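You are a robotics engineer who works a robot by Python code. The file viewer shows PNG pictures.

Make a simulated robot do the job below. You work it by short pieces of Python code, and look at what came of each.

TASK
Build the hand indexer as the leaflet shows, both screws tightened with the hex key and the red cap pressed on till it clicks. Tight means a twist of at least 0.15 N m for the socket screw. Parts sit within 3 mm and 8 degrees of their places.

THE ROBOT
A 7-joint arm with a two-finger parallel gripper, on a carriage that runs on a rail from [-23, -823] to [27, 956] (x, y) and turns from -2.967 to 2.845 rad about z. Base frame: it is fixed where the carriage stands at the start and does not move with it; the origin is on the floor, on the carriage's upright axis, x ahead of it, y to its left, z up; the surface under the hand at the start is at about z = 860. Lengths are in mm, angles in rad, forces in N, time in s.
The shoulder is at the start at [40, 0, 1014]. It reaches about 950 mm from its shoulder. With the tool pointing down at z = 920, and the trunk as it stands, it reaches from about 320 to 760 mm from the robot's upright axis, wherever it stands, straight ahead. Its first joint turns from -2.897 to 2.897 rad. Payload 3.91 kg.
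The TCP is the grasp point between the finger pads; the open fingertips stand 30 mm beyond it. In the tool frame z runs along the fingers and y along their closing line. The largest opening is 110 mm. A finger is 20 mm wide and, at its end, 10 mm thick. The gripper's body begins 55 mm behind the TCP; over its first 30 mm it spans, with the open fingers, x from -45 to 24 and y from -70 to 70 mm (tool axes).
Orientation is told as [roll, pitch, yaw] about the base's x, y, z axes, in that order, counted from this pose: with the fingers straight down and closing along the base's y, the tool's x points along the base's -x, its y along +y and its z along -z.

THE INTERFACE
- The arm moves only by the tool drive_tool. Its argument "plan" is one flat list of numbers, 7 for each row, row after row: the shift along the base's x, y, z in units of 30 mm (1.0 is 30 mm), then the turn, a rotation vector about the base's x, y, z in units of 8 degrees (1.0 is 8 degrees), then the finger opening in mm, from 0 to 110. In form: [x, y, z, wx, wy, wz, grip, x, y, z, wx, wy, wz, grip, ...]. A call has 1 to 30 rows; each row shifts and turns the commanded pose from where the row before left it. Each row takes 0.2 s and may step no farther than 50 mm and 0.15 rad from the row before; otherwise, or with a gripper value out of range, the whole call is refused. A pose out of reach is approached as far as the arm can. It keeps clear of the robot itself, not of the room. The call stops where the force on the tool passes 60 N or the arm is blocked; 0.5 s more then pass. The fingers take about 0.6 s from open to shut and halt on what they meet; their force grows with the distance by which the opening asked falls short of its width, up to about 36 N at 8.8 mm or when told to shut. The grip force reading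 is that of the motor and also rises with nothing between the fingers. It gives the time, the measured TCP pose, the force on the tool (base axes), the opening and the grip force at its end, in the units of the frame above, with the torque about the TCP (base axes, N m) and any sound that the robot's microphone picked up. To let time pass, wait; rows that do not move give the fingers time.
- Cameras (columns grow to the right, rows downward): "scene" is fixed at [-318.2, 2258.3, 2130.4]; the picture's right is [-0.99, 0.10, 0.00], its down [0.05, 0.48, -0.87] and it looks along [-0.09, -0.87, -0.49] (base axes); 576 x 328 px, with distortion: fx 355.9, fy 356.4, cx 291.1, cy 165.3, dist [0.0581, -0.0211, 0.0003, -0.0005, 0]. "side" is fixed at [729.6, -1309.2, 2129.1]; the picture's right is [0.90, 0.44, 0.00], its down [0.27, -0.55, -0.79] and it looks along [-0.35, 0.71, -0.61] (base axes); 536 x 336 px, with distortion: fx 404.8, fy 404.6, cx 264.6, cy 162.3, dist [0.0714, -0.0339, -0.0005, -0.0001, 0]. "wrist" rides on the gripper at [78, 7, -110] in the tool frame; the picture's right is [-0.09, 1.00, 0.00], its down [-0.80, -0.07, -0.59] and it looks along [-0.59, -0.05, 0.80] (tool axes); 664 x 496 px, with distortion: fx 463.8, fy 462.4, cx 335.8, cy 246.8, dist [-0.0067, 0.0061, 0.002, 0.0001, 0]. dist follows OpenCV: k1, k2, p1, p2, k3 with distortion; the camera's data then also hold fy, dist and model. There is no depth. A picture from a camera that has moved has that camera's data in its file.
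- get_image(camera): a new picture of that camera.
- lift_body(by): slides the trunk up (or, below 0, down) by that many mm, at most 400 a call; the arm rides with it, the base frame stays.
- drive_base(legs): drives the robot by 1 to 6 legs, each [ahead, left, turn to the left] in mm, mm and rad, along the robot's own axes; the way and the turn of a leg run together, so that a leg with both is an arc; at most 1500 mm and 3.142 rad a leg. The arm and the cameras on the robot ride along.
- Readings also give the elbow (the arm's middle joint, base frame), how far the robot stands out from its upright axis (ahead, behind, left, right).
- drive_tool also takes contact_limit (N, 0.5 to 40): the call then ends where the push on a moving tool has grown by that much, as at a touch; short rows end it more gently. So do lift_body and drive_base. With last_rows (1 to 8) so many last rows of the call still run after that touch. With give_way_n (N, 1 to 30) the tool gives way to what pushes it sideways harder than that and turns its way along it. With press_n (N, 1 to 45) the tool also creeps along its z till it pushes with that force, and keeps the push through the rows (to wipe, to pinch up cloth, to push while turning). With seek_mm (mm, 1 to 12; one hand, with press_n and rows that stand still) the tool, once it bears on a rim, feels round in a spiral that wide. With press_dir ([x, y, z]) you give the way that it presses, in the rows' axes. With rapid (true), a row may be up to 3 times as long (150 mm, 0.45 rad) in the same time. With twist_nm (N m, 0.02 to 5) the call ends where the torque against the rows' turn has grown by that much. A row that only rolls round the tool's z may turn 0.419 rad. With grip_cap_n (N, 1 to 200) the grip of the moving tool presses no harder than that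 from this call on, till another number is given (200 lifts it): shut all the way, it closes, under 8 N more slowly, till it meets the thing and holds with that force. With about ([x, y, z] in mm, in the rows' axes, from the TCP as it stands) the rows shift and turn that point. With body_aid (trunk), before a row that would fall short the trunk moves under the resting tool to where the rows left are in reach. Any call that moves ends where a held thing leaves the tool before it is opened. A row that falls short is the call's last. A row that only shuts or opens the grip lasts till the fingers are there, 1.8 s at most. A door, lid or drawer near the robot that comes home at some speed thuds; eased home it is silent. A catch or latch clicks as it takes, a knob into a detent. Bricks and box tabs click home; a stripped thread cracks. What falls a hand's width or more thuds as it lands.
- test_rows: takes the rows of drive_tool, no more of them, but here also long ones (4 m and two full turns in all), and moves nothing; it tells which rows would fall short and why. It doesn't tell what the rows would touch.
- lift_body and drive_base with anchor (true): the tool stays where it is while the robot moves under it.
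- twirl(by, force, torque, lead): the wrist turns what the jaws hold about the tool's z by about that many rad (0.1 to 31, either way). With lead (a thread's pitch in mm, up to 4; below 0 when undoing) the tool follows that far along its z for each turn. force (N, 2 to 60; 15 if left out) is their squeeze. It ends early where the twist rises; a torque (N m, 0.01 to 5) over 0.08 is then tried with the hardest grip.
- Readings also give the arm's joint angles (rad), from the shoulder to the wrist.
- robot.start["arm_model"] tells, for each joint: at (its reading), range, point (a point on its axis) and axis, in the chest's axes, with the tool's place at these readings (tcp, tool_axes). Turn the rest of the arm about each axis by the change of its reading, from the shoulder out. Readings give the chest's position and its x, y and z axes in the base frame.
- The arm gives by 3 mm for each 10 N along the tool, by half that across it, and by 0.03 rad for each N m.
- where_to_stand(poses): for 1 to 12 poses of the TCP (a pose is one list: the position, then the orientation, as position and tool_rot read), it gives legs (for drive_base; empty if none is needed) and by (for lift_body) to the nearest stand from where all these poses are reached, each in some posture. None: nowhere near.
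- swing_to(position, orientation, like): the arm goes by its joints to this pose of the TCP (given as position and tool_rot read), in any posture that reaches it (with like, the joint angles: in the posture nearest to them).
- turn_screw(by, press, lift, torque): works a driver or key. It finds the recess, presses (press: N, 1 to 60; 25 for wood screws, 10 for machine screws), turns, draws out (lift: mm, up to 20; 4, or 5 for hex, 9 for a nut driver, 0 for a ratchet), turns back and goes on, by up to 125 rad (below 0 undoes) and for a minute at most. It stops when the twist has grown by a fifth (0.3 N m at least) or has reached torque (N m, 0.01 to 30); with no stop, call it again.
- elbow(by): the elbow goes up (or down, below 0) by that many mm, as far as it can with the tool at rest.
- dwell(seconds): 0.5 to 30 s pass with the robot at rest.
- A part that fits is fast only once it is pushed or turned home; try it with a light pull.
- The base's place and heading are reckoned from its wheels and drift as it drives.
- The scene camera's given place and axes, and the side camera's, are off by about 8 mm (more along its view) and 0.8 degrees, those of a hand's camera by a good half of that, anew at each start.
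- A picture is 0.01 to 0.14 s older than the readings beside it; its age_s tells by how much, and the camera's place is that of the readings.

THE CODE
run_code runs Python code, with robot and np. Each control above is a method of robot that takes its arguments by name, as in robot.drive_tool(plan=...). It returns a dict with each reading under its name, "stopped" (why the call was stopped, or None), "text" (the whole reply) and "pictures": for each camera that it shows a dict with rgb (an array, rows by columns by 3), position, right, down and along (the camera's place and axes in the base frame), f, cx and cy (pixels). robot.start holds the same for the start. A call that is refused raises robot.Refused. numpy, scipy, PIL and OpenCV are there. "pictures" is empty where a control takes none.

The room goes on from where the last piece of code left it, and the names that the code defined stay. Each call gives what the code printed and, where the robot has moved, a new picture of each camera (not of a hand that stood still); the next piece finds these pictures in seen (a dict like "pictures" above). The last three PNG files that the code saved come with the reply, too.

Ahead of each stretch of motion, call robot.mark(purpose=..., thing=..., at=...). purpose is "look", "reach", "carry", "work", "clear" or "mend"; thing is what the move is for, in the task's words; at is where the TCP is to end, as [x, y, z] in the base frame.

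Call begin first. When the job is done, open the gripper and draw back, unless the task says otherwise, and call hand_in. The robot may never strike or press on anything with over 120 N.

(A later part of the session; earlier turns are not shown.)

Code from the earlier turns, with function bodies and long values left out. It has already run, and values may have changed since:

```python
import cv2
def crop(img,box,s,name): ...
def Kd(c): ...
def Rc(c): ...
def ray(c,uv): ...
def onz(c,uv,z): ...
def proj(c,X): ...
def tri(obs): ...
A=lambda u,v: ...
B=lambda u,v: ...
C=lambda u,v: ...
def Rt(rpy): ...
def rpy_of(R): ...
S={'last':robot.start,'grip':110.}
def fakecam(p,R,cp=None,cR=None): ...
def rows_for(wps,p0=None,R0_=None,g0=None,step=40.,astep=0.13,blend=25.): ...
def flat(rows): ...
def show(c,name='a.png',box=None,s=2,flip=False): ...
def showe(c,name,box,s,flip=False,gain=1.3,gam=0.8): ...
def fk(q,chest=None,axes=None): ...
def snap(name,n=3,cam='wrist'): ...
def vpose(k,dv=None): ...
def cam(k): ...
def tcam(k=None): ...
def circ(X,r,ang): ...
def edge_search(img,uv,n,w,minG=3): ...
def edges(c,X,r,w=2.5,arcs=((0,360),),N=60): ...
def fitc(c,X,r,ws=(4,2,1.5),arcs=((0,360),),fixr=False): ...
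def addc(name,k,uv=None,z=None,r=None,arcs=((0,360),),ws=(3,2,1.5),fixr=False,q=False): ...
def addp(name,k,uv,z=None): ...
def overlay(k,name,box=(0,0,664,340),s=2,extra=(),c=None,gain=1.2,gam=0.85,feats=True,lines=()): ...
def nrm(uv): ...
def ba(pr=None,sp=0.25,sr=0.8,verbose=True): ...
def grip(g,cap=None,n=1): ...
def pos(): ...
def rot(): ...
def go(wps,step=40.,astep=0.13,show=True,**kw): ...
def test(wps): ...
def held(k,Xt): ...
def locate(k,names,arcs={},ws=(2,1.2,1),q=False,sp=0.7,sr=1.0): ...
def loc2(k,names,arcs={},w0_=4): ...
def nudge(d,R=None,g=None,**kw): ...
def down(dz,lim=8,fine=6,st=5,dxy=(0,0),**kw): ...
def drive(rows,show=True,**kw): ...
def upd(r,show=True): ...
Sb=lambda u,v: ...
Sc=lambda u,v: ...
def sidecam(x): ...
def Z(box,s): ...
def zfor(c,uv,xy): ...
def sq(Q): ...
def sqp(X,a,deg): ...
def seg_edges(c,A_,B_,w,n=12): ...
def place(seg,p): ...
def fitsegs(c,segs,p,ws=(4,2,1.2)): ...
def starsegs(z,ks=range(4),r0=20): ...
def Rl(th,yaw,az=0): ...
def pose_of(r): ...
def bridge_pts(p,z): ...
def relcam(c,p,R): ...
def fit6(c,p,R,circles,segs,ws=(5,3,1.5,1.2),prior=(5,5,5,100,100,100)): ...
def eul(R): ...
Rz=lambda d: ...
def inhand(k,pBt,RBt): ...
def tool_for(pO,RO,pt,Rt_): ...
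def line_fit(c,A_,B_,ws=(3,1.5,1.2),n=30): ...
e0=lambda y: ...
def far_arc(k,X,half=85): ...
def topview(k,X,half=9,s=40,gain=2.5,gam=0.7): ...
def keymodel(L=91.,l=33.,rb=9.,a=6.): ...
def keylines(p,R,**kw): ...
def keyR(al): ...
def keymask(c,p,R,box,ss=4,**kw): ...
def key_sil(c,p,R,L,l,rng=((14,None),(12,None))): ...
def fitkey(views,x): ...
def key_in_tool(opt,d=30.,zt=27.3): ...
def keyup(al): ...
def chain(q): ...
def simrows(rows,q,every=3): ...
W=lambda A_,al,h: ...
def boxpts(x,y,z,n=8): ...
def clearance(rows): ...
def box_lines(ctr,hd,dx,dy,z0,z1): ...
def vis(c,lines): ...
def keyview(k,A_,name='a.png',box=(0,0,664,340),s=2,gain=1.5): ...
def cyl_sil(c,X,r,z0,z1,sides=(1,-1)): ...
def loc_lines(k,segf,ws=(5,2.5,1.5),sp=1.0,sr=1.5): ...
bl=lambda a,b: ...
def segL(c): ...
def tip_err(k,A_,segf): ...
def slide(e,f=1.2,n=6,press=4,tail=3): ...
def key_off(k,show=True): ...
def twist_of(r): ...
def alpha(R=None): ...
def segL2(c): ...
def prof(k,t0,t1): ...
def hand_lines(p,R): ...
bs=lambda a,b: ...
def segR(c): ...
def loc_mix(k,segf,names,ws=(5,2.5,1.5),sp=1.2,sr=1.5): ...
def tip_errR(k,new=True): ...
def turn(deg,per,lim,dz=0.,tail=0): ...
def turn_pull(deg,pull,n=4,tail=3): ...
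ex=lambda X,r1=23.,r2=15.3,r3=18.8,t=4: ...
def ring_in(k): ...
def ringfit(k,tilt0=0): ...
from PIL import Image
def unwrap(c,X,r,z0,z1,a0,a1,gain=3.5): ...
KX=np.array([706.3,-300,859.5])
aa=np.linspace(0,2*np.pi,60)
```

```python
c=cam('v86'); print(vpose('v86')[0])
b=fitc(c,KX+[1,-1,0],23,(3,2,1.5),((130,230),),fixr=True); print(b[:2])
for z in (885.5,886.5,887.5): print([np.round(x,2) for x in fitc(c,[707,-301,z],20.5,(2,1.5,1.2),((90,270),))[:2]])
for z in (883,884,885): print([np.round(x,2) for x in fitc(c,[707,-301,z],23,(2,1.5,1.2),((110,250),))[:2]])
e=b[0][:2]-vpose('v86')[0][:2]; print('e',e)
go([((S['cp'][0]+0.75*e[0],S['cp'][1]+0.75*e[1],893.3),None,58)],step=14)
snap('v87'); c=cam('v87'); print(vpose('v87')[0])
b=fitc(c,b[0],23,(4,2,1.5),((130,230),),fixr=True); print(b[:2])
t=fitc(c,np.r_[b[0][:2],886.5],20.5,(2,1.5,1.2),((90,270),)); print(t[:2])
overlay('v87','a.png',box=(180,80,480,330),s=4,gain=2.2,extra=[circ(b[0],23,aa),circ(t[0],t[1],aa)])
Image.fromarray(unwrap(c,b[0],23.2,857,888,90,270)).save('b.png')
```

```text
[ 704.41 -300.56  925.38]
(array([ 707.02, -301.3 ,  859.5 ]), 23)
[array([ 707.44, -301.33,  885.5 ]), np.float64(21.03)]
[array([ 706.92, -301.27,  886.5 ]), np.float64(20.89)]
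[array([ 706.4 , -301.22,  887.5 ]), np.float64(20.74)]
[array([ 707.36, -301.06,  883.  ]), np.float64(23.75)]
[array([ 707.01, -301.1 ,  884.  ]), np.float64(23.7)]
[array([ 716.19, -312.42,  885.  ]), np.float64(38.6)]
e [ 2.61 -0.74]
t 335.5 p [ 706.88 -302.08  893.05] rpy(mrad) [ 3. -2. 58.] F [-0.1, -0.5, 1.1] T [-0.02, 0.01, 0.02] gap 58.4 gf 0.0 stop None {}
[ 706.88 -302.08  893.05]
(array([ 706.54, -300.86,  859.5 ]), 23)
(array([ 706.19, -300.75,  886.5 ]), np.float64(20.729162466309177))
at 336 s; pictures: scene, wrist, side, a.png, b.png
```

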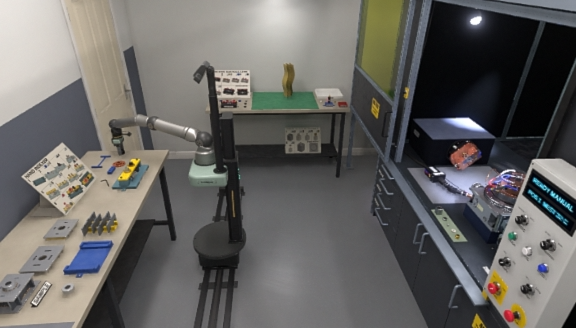

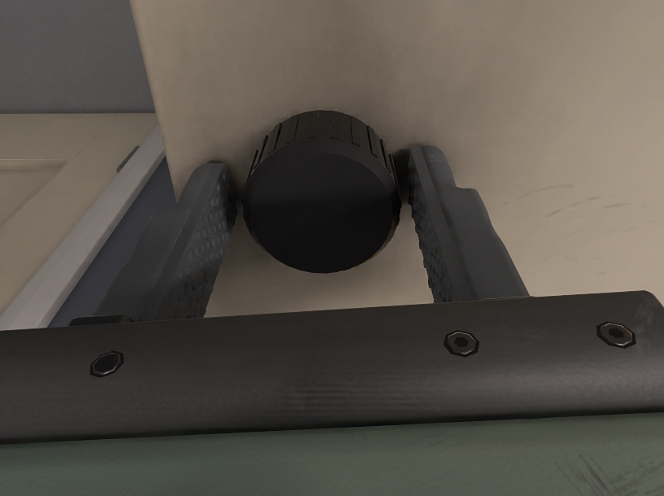

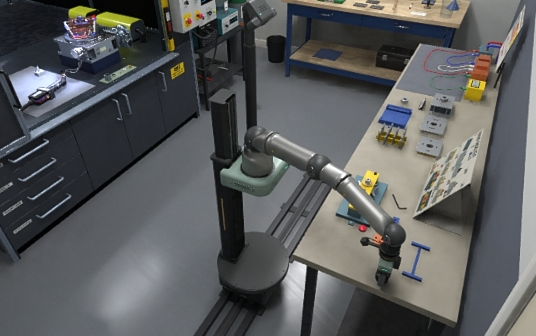

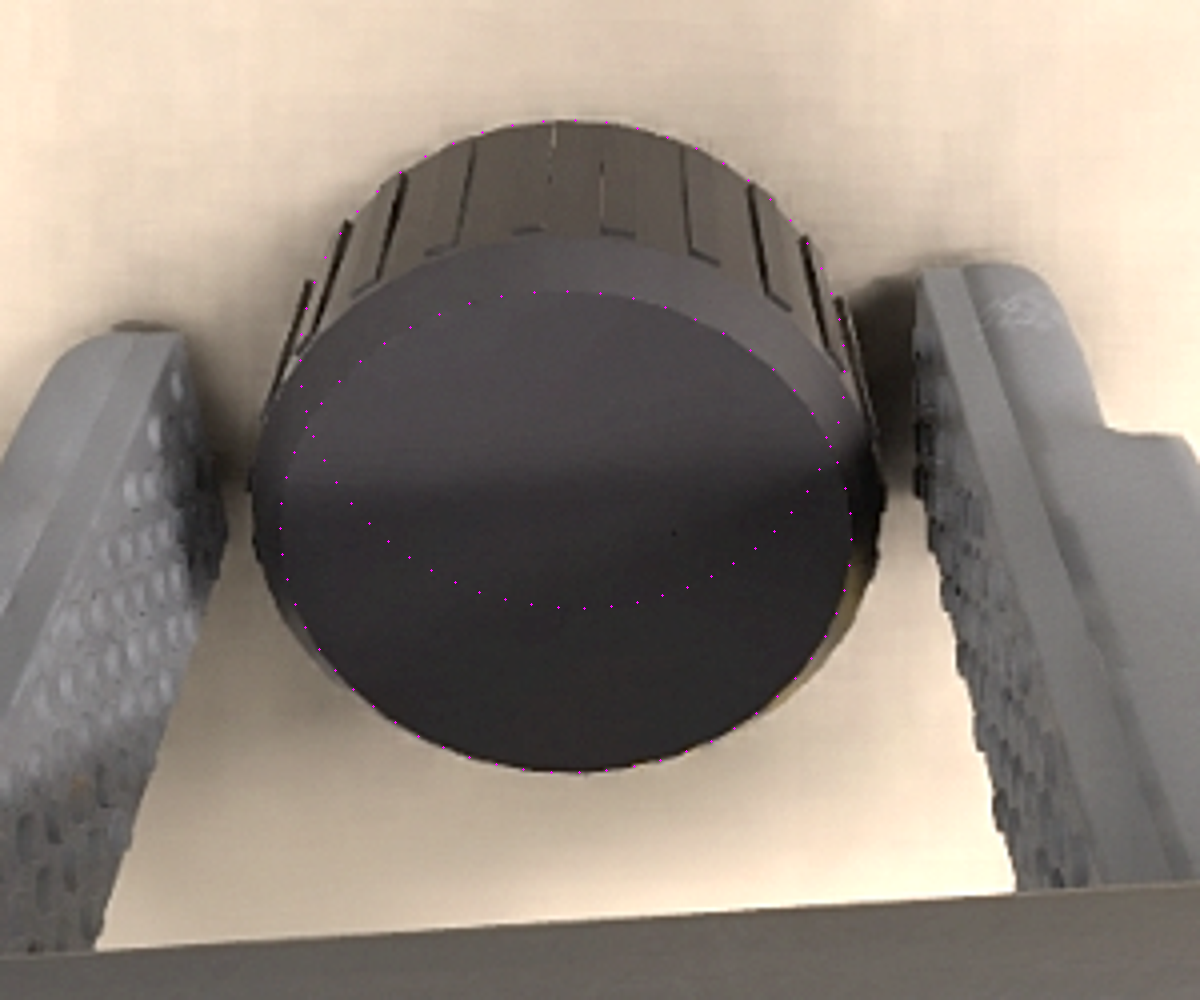

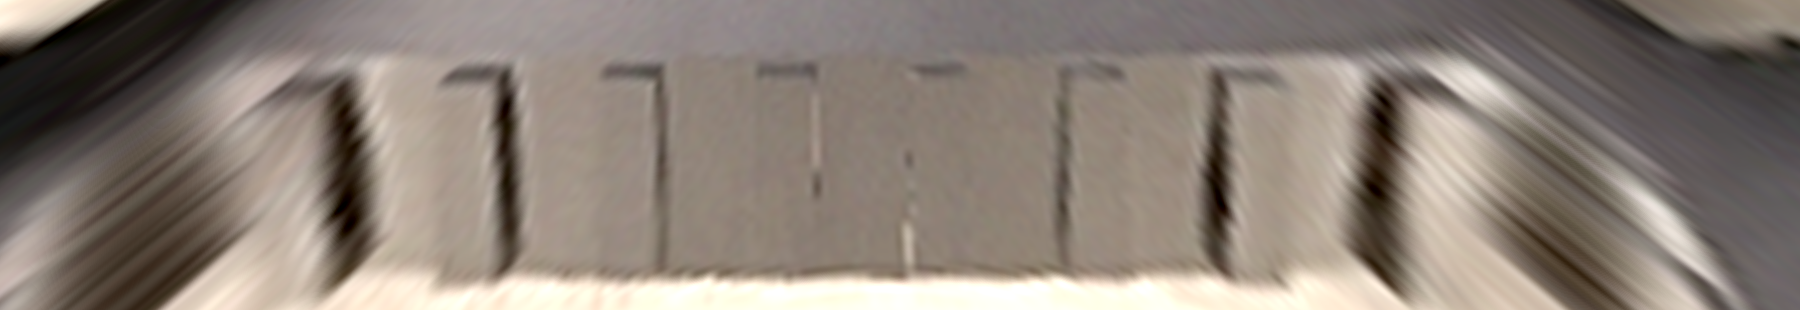

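```python
grip(0,200)
snap('v88'); c=cam('v88'); p,R=vpose('v88')
b=fitc(c,np.r_[p[:2],859.5],23.1,(5,2,1.5),((135,228),),fixr=True); print(b[:2])
t=fitc(c,np.r_[b[0][:2],886.0],20.8,(3,1.5,1.2),((90,270),)); print(t[:2])
KB=R.T@(b[0]-p); KT=R.T@(t[0]-p); print(KB,KT)
Image.fromarray(unwrap(c,b[0],23.2,857,888,90,270)).save('b.png')
robot.mark(purpose='carry',thing='black knob',at=[531.4,31.5,972.5])
go([((700,-296,925),None,0),((670,-250,975),(0.002,-0.001,0.04),0),((600,-130,1006),(0.002,-0.001,0.0),0),((535,22,1006),(0.002,-0.001,-0.036),0),((531.6,31.4,997),(0.002,-0.001,-0.040),0)],step=34)
snap('v89'); loc2('v89',['stud','bdowR'])
print(held('v89',KB),held('v89',KT),rpy_of(vpose('v89')[1]))
overlay('v89','a.png',gain=1.6,extra=[circ(held('v89',KB),23.1,aa),circ(held('v89',KT),t[1],aa)])
```

```text
t 336.5 p [ 706.9  -302.06  893.09] rpy(mrad) [ 3. -3. 58.] F [-0.3, -0.3, -0.7] T [0.0, 0.02, 0.0] gap 46.0 gf 36.0 stop None {'mean force': [-0.03, -0.03, 0.25]}
(array([ 706.81, -301.95,  859.5 ]), 23.1)
(array([ 706.85, -302.08,  886.  ]), np.float64(20.931715295401432))
[ 0.16 -0.01 33.59] [ 0.07 -0.04  7.09]
t 340.2 p [530.4   30.55 996.68] rpy(mrad) [  4.   2. -39.] F [0.3, -0.2, -0.3] T [0.02, -0.02, -0.02] gap 46.0 gf 36.8 stop None {}
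v89 dv [ 0.16  0.18  0.13 -1.76 -0.81  3.41] cost 22.8
[530.35  30.79 963.22] [530.48  30.7  989.72] [ 0.    0.   -0.04]
at 340 s; pictures: scene, wrist, side, b.png, a.png
```

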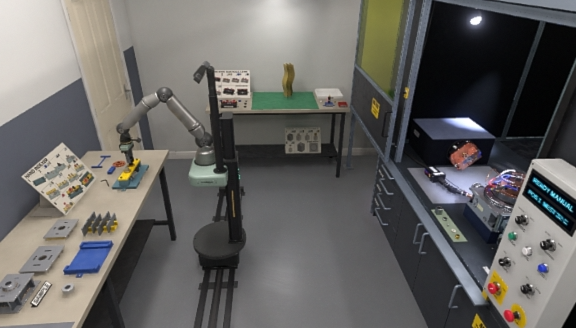

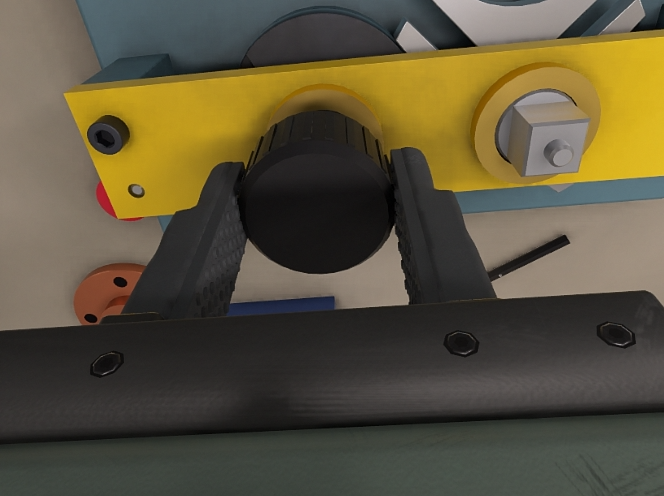

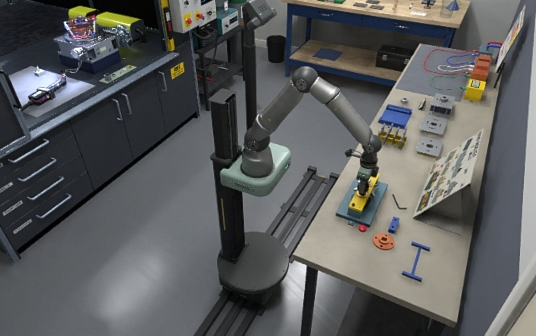

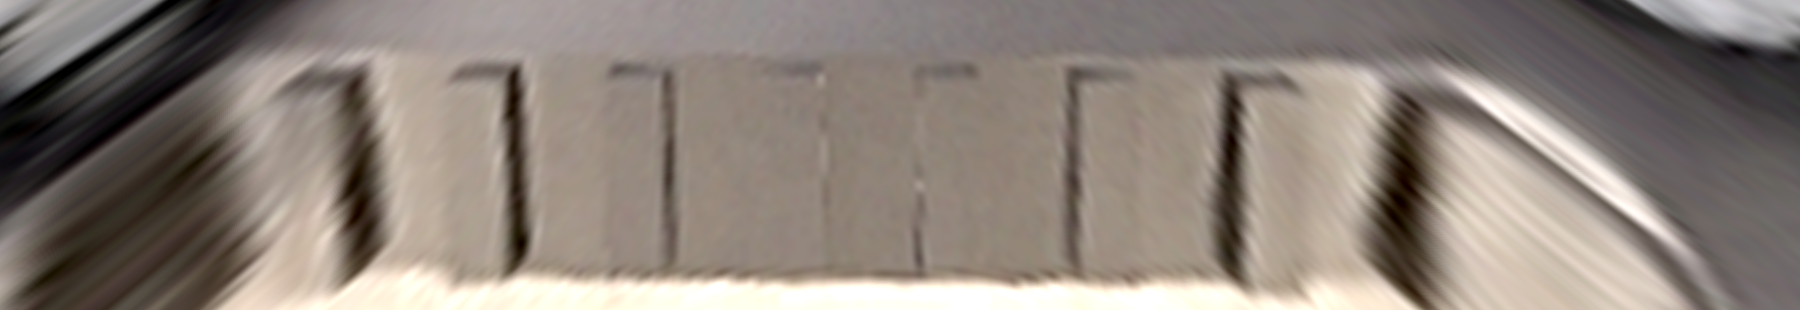

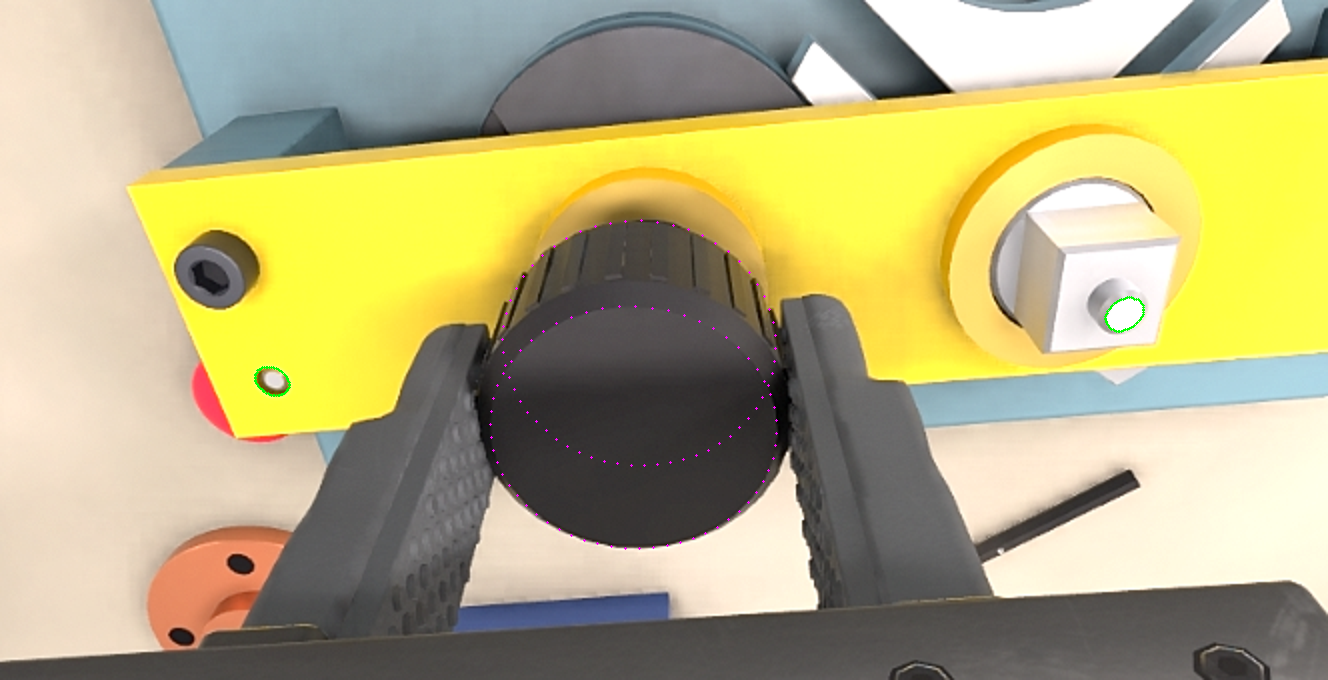

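```python
loc2('v85',['stud','bdowR'])
c=cam('v85')
for z in (955.0,955.7):
    segs=[((10,-7,z),(10,7,z)),((2,10,z),(8,10,z)),((2,-10,z),(8,-10,z)),((-10,-7,z),(-10,7,z))]
    print(fitsegs(c,[(np.array(a,float),np.array(b_,float)) for a,b_ in segs],[531.3,31.6,-1.7]))
for k in ('v85','v89'):
    print(k,[np.round(x,2) for x in fitc(cam(k),[531.5,31.4,938.4],23.2,(2,1.5,1),((125,235),),fixr=True)[:2]],[np.round(x,2) for x in fitc(cam(k),[533.1,111.4,938.4],23.2,(2,1.5,1),((70,330),))[:2]])
overlay('v85','a.png',box=(250,60,400,200),s=8,gain=2.5,lines=[sqp([531.3,31.6,955],20,-1.7),sqp([531.3,31.6,938.4],20,-1.7)])
```

```text
v85 dv [ 0.47  0.23  0.51 -0.09 -0.12  0.08] cost 4.2
(array([531.36,  31.3 ,  -1.58]), array([ 0.01,  0.08, -0.07, -0.  ]))
(array([530.96,  31.36,  -1.59]), array([ 0.06,  0.03, -0.02, -0.05]))
v85 [array([531.69,  31.41, 938.4 ]), np.float64(23.2)] [array([533.34, 111.56, 938.4 ]), np.float64(22.91)]
v89 [array([531.67,  31.51, 938.4 ]), np.float64(23.2)] [array([533.43, 111.56, 938.4 ]), np.float64(22.85)]
at 340 s; pictures: a.png
```

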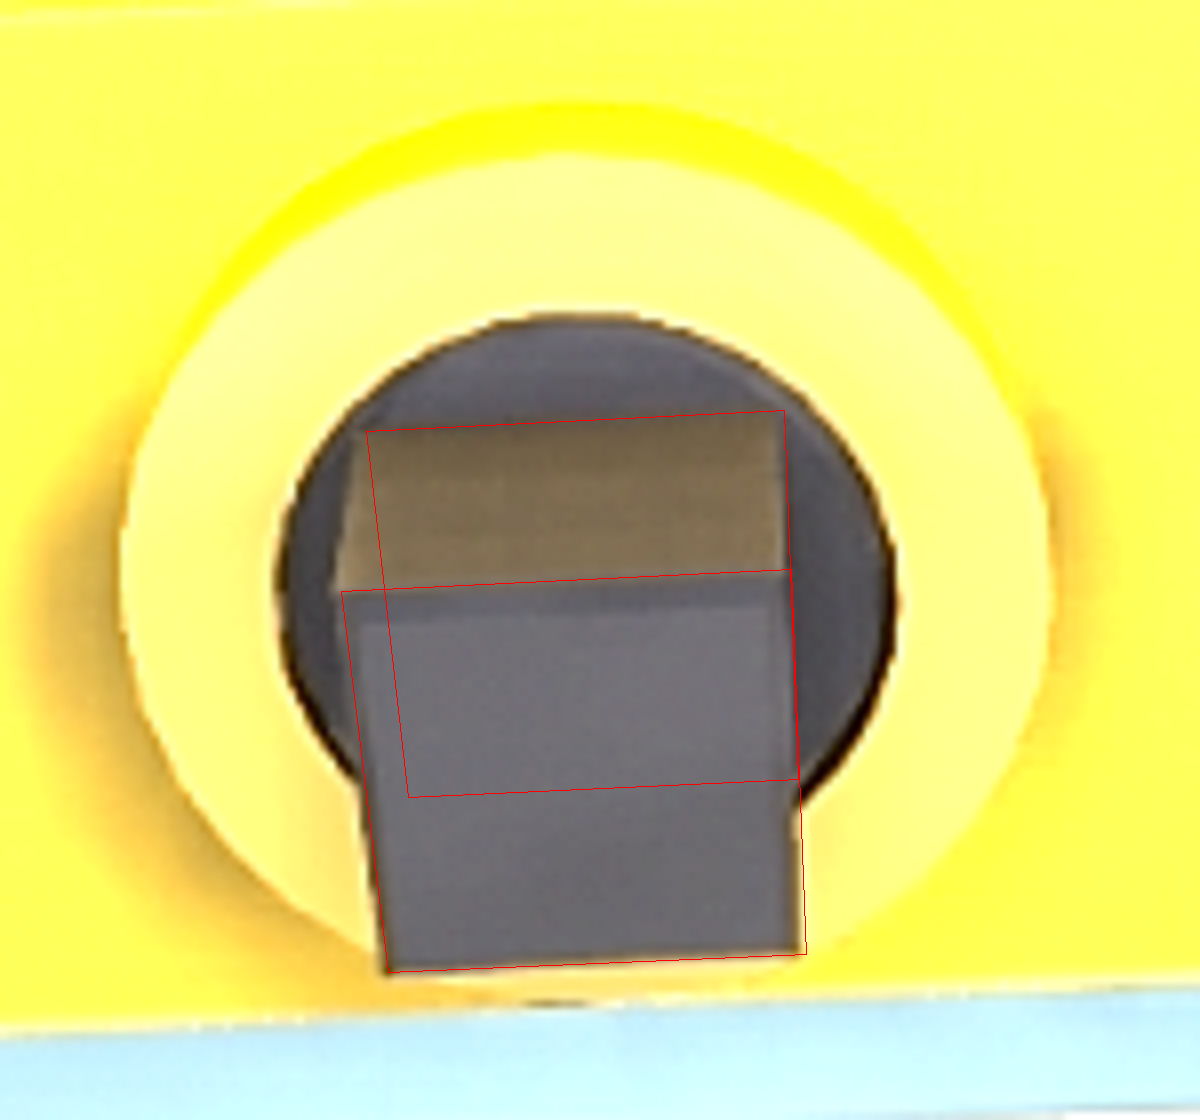

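```python
TR=np.array([531.35,31.33])
nudge([0.7,0.4,-5],R=Rz(-0.85)@S['cR'])
snap('v90'); loc2('v90',['stud','bdowR'])
h=held('v90',KB); e=TR-h[:2]; print(h,e,np.degrees(rpy_of(vpose('v90')[1])))
if np.abs(e).max()<0.9:
    down(20.5,lim=4,fine=20.5,dxy=0.7*e)
    snap('v91'); loc2('v91',['stud','bdowR']); print(held('v91',KB))
    overlay('v91','a.png',gain=1.6,extra=[circ(held('v91',KB),23.1,aa),circ(held('v91',KT),t[1],aa)])
```

```text
t 340.6 p [531.87  30.51 992.47] rpy(mrad) [  4.   3. -48.] F [0.3, -0.6, -0.9] T [0.03, 0.03, -0.01] gap 46.0 gf 36.0 stop None {}
v90 dv [ 0.01  0.09  0.41 -1.17 -0.5   2.09] cost 10.2
[531.63  30.7  959.28] [-0.28  0.63] [ 0.17  0.15 -2.66]
t 341.6 p [532.07  30.6  991.61] rpy(mrad) [  4.   2. -50.] F [-0.7, 0.4, 0.4] T [0.0, 0.01, 0.01] gap 46.0 gf 35.9 stop stopped in row 3: the force on the tool changed by as much as was asked; the commanded pose now lies on the row's line, as far along as the tool got {}
v91 dv [ 0.19  0.32 -0.36 -0.25 -0.18  0.78] cost 3.4
[532.03  31.06 957.66]
at 342 s; pictures: scene, wrist, side, a.png
```

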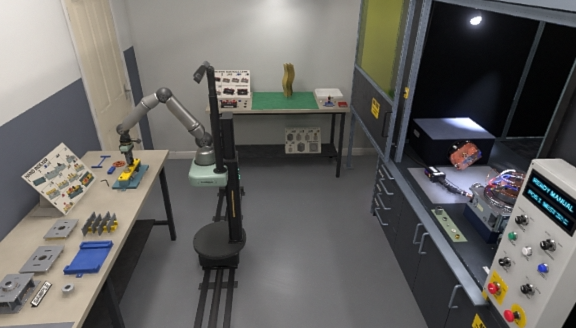

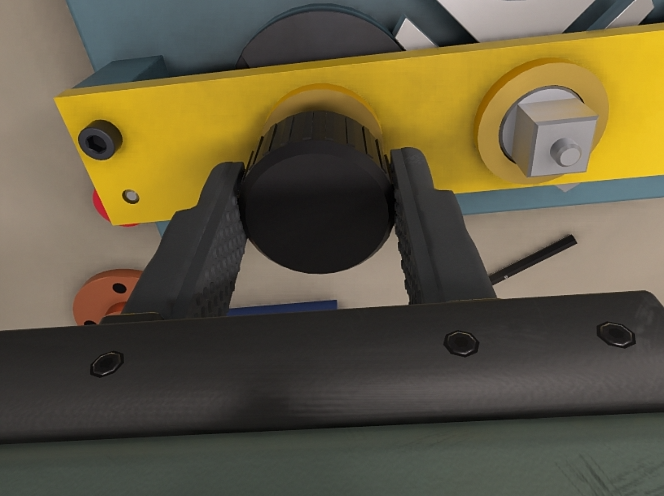

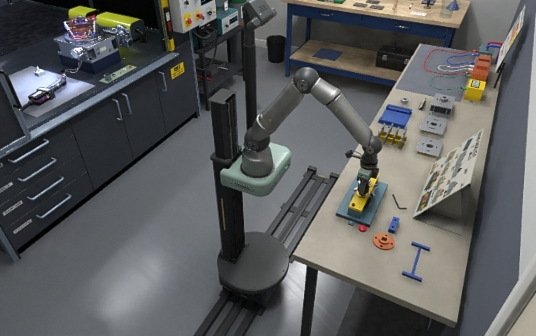

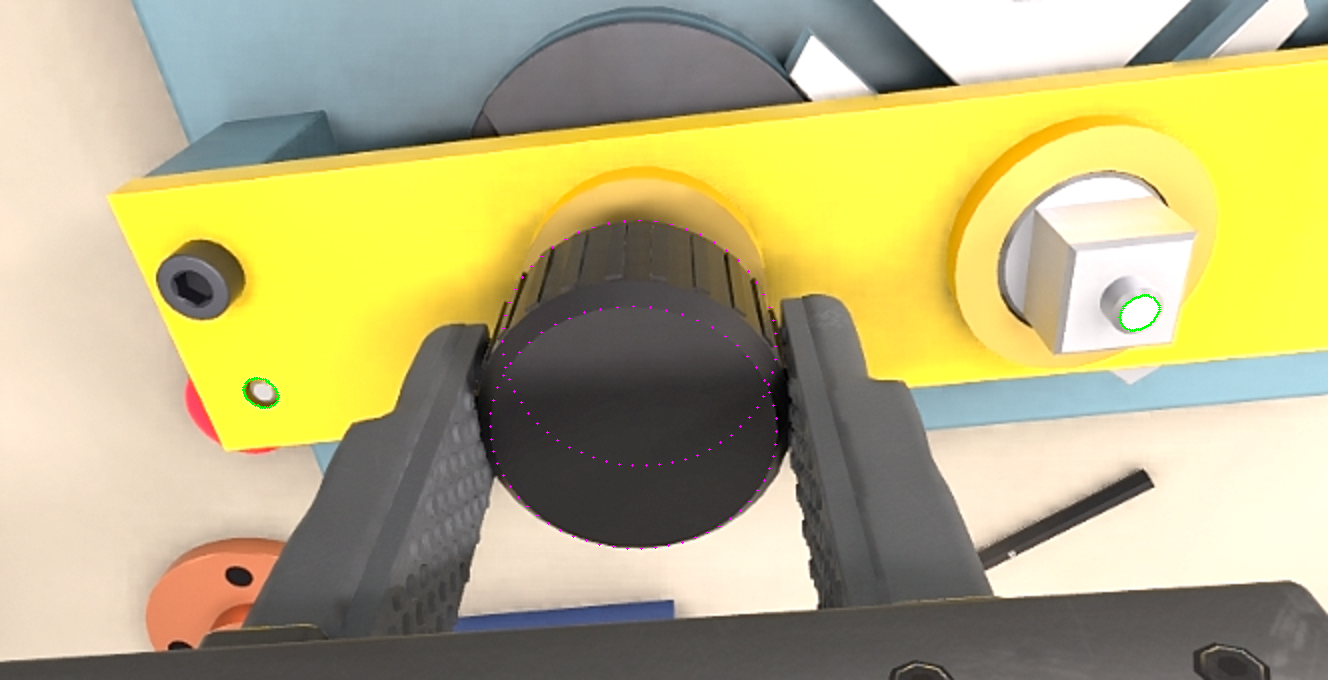

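```python
e=TR-held('v91',KB)[:2]
slide(e,f=1.0,n=4,press=4.5,tail=3)
snap('v92'); loc2('v92',['stud','bdowR']); print(held('v92',KB),np.degrees(rpy_of(vpose('v92')[1])))
overlay('v92','a.png',gain=1.6,extra=[circ(held('v92',KB),23.1,aa),circ(held('v92',KT),t[1],aa)])
```

```text
t 343.4 p [531.62  31.3  991.65] rpy(mrad) [  4.  -2. -49.] F [3.0, 0.0, 2.4] T [0.0, -0.1, -0.03] gap 46.0 gf 36.4 stop None {'mean force': [2.31, -0.36, 4.08]}
v92 dv [ 0.09 -0.33 -0.4  -0.12 -0.07  0.33] cost 2.8
[531.63  31.1  957.65] [ 0.21 -0.14 -2.79]
at 343 s; pictures: scene, wrist, side, a.png
```

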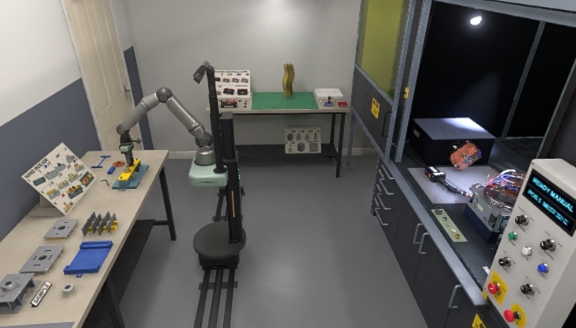

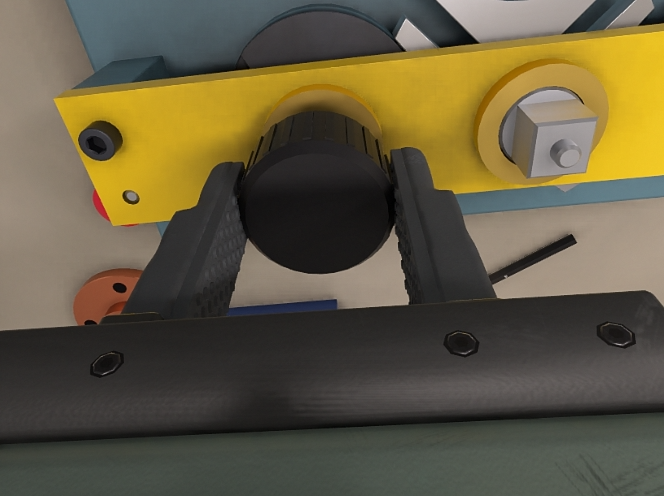

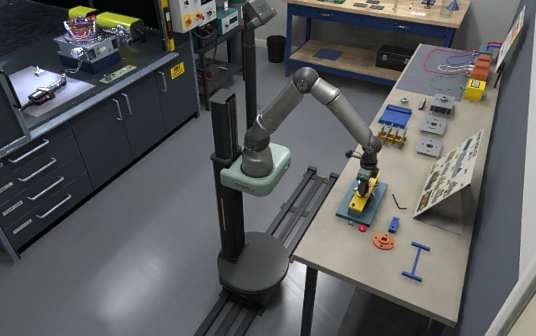

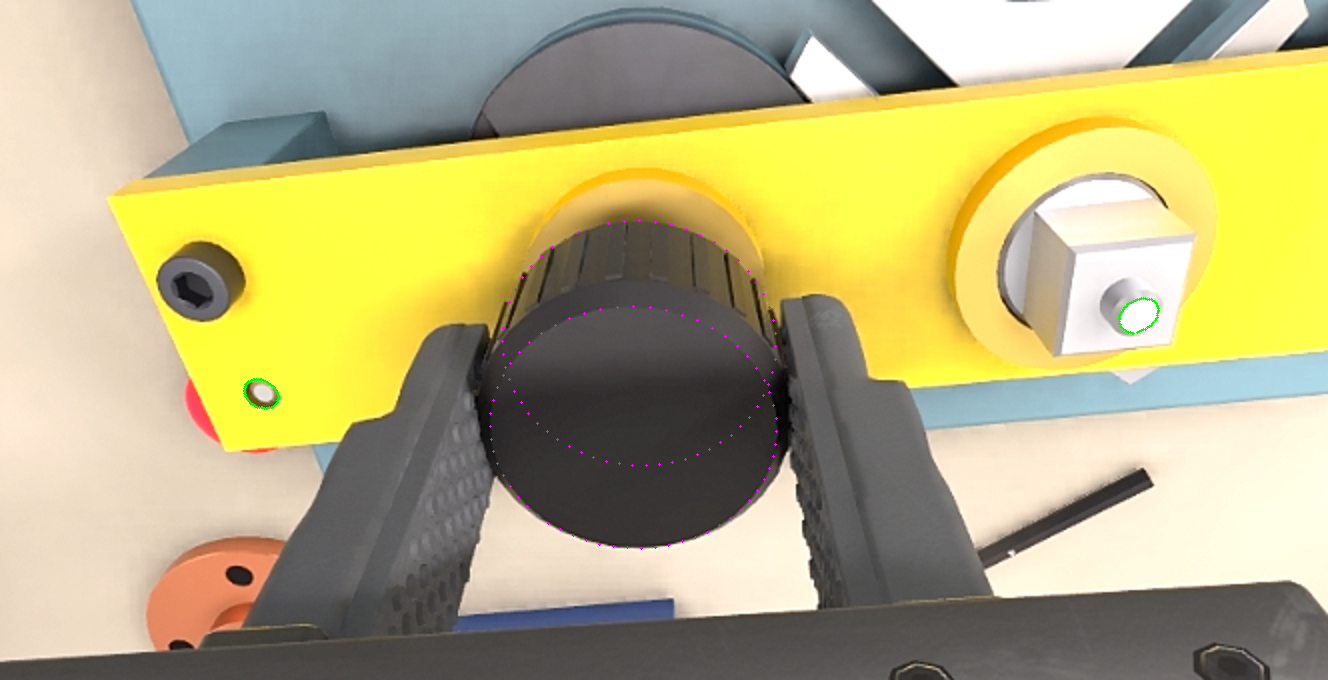

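```python
r=robot.get_image(camera='wrist'); print([k for k in r])
def rect(k,x0,x1,y0,y1,z=859.5,s=5):
    c=cam(k); xx,yy=np.meshgrid(np.arange(x0,x1,1/s),np.arange(y0,y1,1/s),indexing='ij')
    uv=proj(c,np.c_[xx.ravel(),yy.ravel(),np.full(xx.size,z)]).reshape(*xx.shape,2).astype(np.float32)
    return cv2.remap(c['rgb'].astype(np.float32).mean(2),uv[...,0],uv[...,1],cv2.INTER_CUBIC)
def hp(a): 
    return cv2.GaussianBlur(a,(0,0),1.5)/(cv2.GaussianBlur(a,(0,0),10)+1)-1
RI={k:hp(rect(k,660,780,-370,-180)) for k in ('v2','v3','v86','v87','v88')}
u8=lambda a:np.clip(128+a*1500,0,255).astype(np.uint8)
Image.fromarray(np.vstack([np.hstack([u8(RI['v2']),u8(RI['v3'])]),np.hstack([u8(RI['v86']),u8(RI['v88'])])])).save('a.png')
for k in ('v73','v74','v75','v20','v31'):
    c=cam(k); print(k,proj(c,np.r_[TR,956]))
overlay('v73','b.png',box=(20,80,200,230),s=7,gain=2.5,lines=[sqp([531.3,31.4,956],18,-1.6)])
```

```text
['stopped', 'text', 'taken', 'pictures']
v73 [114.22 168.07]
v74 [ 74.93 194.71]
v75 [ 46.28 231.05]
v20 [147.74 131.69]
v31 [542.17 174.26]
at 343 s; pictures: a.png, b.png
```

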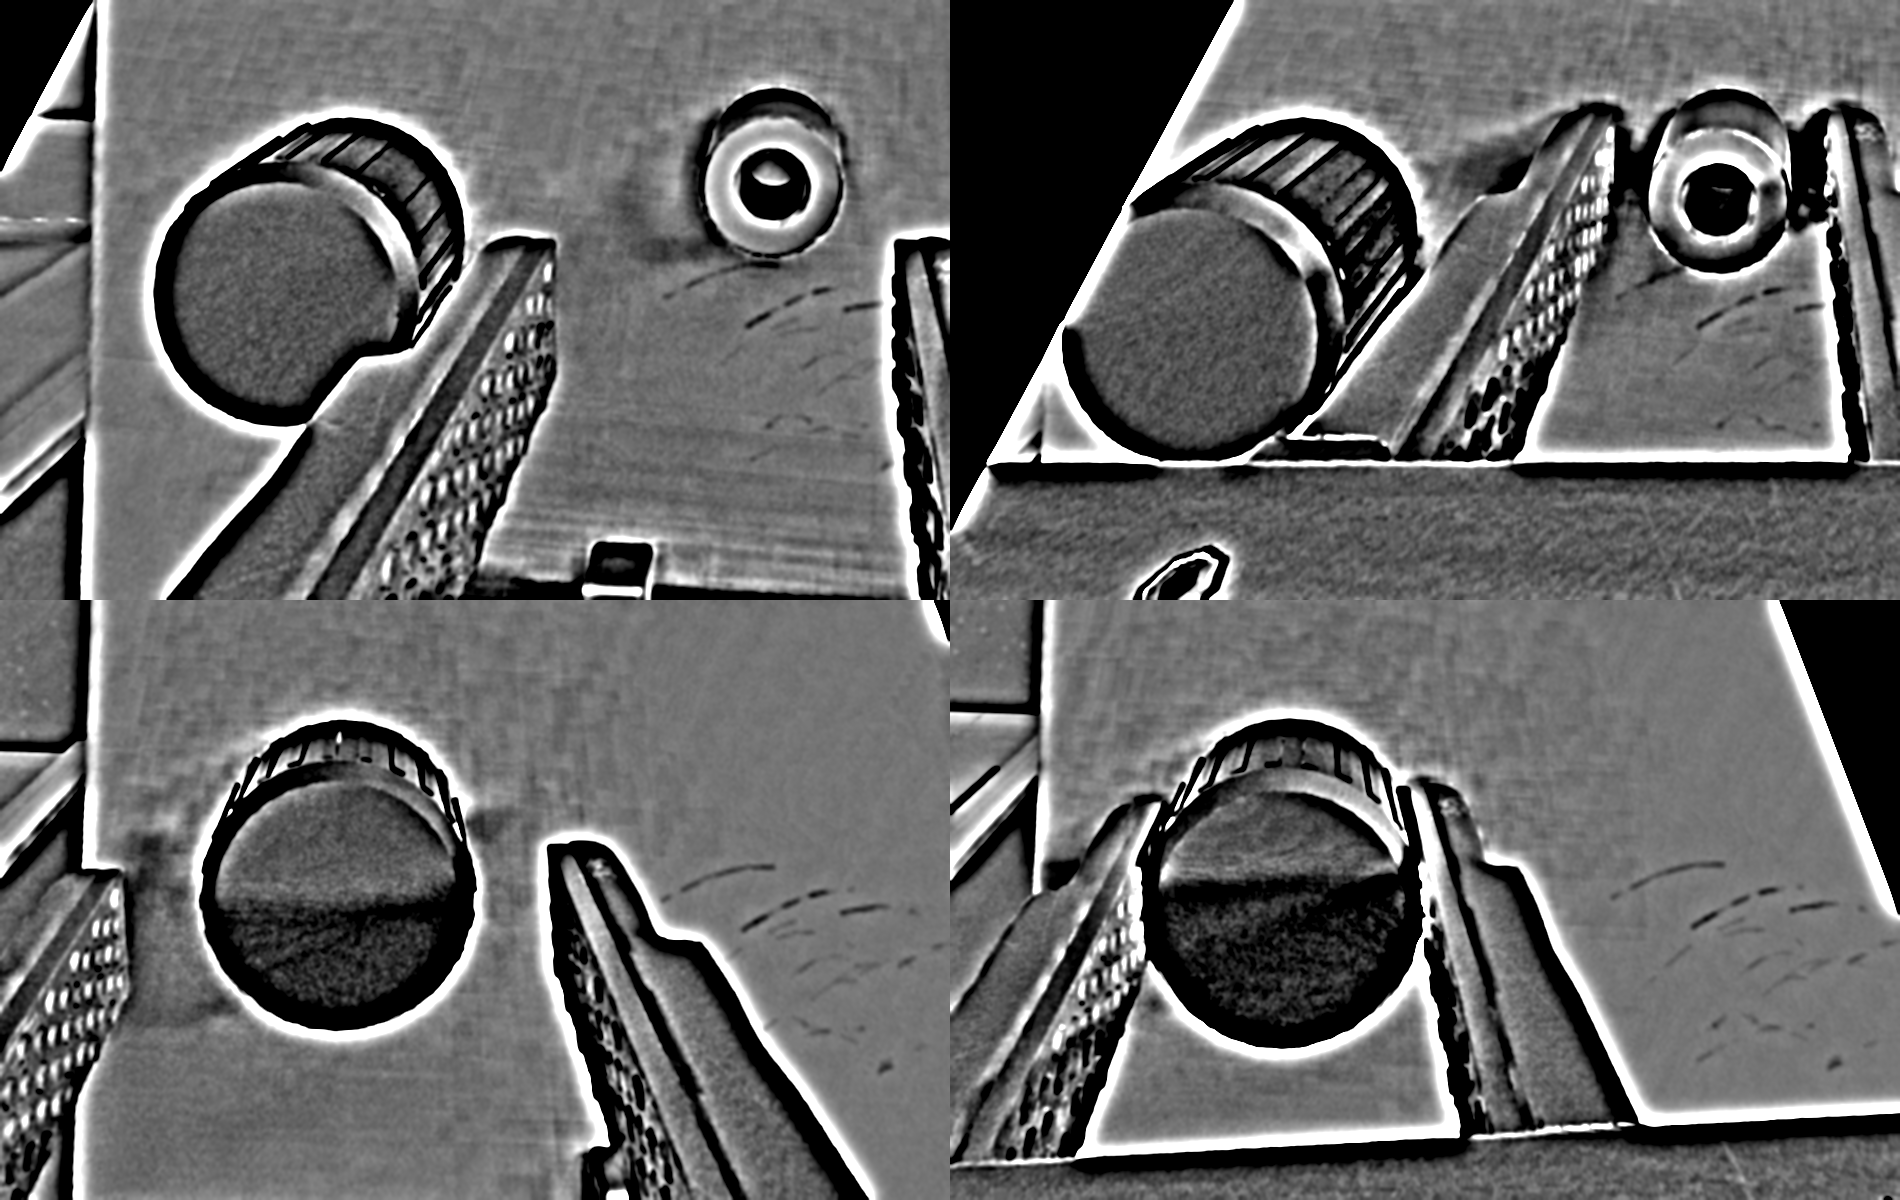

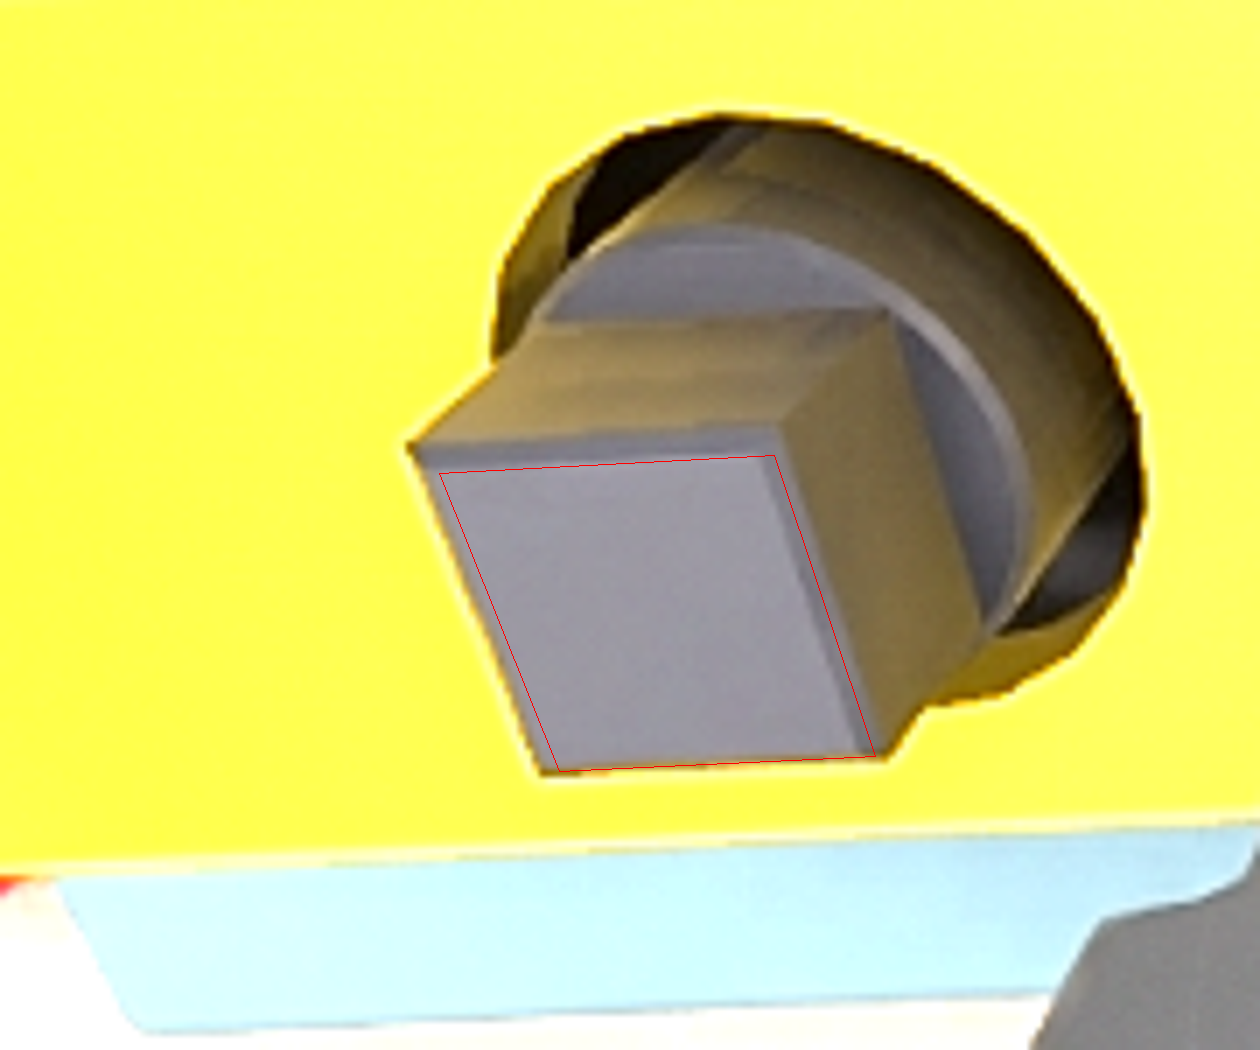

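```python
TR=np.array([530.85,31.4])
robot.mark(purpose='work',thing='black knob',at=[531,31.4,973])
e=TR-held('v92',KB)[:2]
slide(e,f=1.15,n=4,press=4,tail=2)
snap('v93'); loc2('v93',['stud','bdowR']); h=held('v93',KB); print(h,np.degrees(rpy_of(vpose('v93')[1])))
def turnpress(deg,n,press=3.5,tail=1,e=(0,0)):
    cp_keep,cR_keep=S['cp'].copy(),S['cR'].copy()
    r=drive([[e[0]/n/30,e[1]/n/30,0,0,0,deg/n/8,0]]*n+[[0,0,0,0,0,0,0]]*tail,press_n=press,press_dir=[0,0,-1])
    if not r['stopped']: S['cp'][:2]=cp_keep[:2]+np.array(e); S['cR']=Rz(deg)@cR_keep
    return r
k='v93'
if h[2]>955.5:
    turnpress(10,7)
    k='v94'; snap(k); loc2(k,['stud','bdowR']); print(held(k,KB),np.degrees(rpy_of(vpose(k)[1])))
overlay(k,'a.png',gain=1.6,extra=[circ(held(k,KB),23.1,aa),circ(held(k,KT),t[1],aa)])
```

```text
t 344.8 p [530.23  31.97 991.52] rpy(mrad) [  2.   1. -48.] F [0.8, -0.8, 3.8] T [-0.04, -0.05, -0.01] gap 46.0 gf 35.8 stop None {'mean force': [0.26, -0.87, 4.06]}
v93 dv [-0.1  -0.67 -0.14  0.01  0.04 -0.18] cost 2.7
[529.92  31.37 957.78] [ 0.11  0.08 -2.75]
t 346.6 p [529.35  31.28 991.52] rpy(mrad) [  1.   2. 126.] F [0.6, -0.2, 3.1] T [0.0, -0.05, -0.03] gap 46.0 gf 36.1 stop None {}
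v94 dv [ 0.39 -0.11 -0.22  2.44  0.99 -4.37] cost 37.4
[529.49  31.27 957.71] [0.21 0.14 6.97]
at 347 s; pictures: scene, wrist, side, a.png
```

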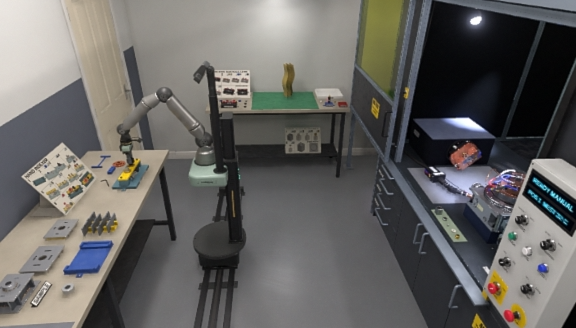

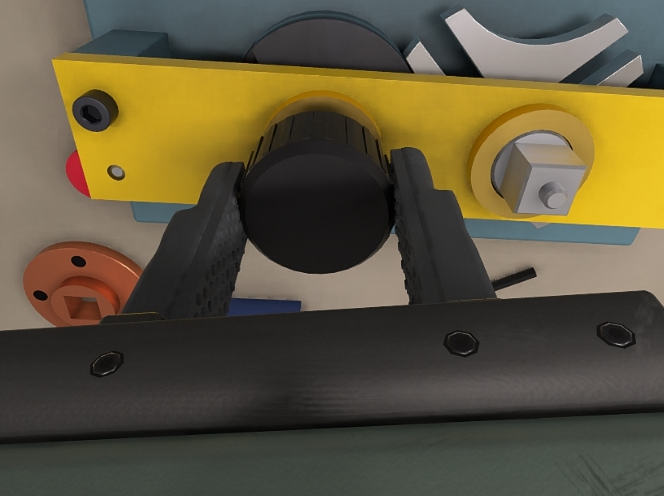

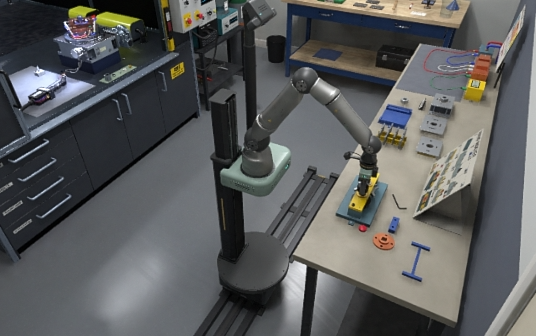

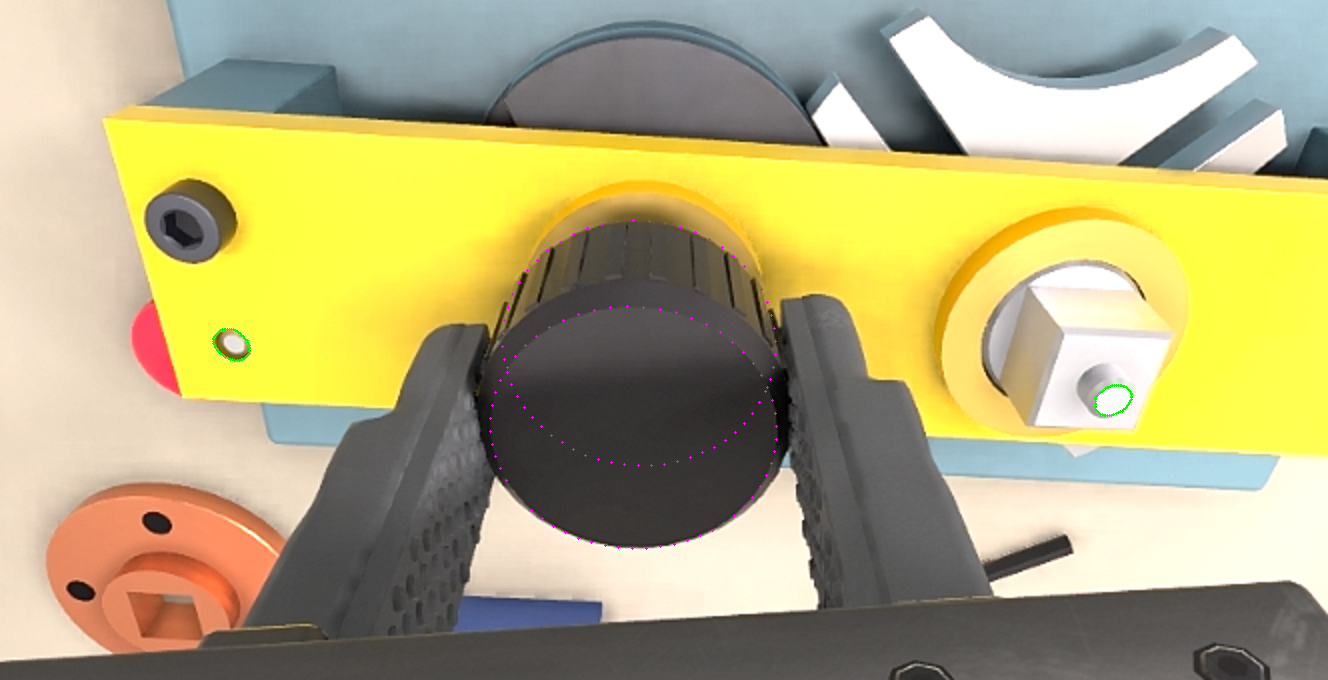

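```python
def tv(k,X,half,s,gain=2.5):
    c=cam(k); g=np.arange(-half,half,1/s); xx,yy=np.meshgrid(g,g,indexing='ij')
    uv=proj(c,np.c_[X[0]+xx.ravel(),X[1]+yy.ravel(),np.full(xx.size,X[2])]).reshape(*xx.shape,2).astype(np.float32)
    a=cv2.remap(c['rgb'].astype(np.float32),uv[...,0],uv[...,1],cv2.INTER_CUBIC)
    return (np.clip(a/255*gain,0,1)**0.8*255).astype(np.uint8)
print([np.round(x,2) for x in fitc(cam('v94'),[531,31.4,908],42,(8,3,1.5),((140,230),))[:2]])
Image.fromarray(np.hstack([tv(k,[510,0,908],15,20,3) for k in ('v85','v93','v94')])).save('a.png')
c=cam('v3')
for z in (876.5,877.5,878.5,879.5):
  for k in ('v2','v3'):
    segs=[((10.4,-8,z),(10.4,8,z)),((-8,10.4,z),(8,10.4,z)),((-8,-10.4,z),(8,-10.4,z)),((-10.4,-8,z),(-10.4,8,z))]
    if k=='v3': segs=[segs[0],segs[2],((-10.4,-8,z),(-10.4,2,z))]
    print(k,z,fitsegs(cam(k),[(np.array(a,float),np.array(b_,float)) for a,b_ in segs],[672.4,-124.6,-3.8]))
```

```text
[array([531.26,  31.24, 908.  ]), np.float64(42.51)]
v2 876.5 (array([ 672.5 , -124.42,   -3.86]), array([ 0.02, -0.03,  0.03, -0.02]))
v3 876.5 (array([ 672.6 , -124.37,   -3.66]), array([ 0.07, -0.  , -0.05]))
v2 877.5 (array([ 672.19, -124.89,   -3.84]), array([ 0.08, -0.09,  0.09, -0.08]))
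v3 877.5 (array([ 672.16, -124.92,   -3.25]), array([ 0.13,  0.01, -0.13]))
v2 878.5 (array([ 671.88, -125.36,   -3.82]), array([ 0.14, -0.16,  0.15, -0.14]))
v3 878.5 (array([ 671.71, -125.47,   -2.81]), array([ 0.2 ,  0.01, -0.2 ]))
v2 879.5 (array([ 671.57, -125.82,   -3.79]), array([ 0.2 , -0.22,  0.21, -0.2 ]))
v3 879.5 (array([ 671.01, -145.41,    0.66]), array([ 0.15,   nan, -0.24]))
at 347 s; pictures: a.png
```

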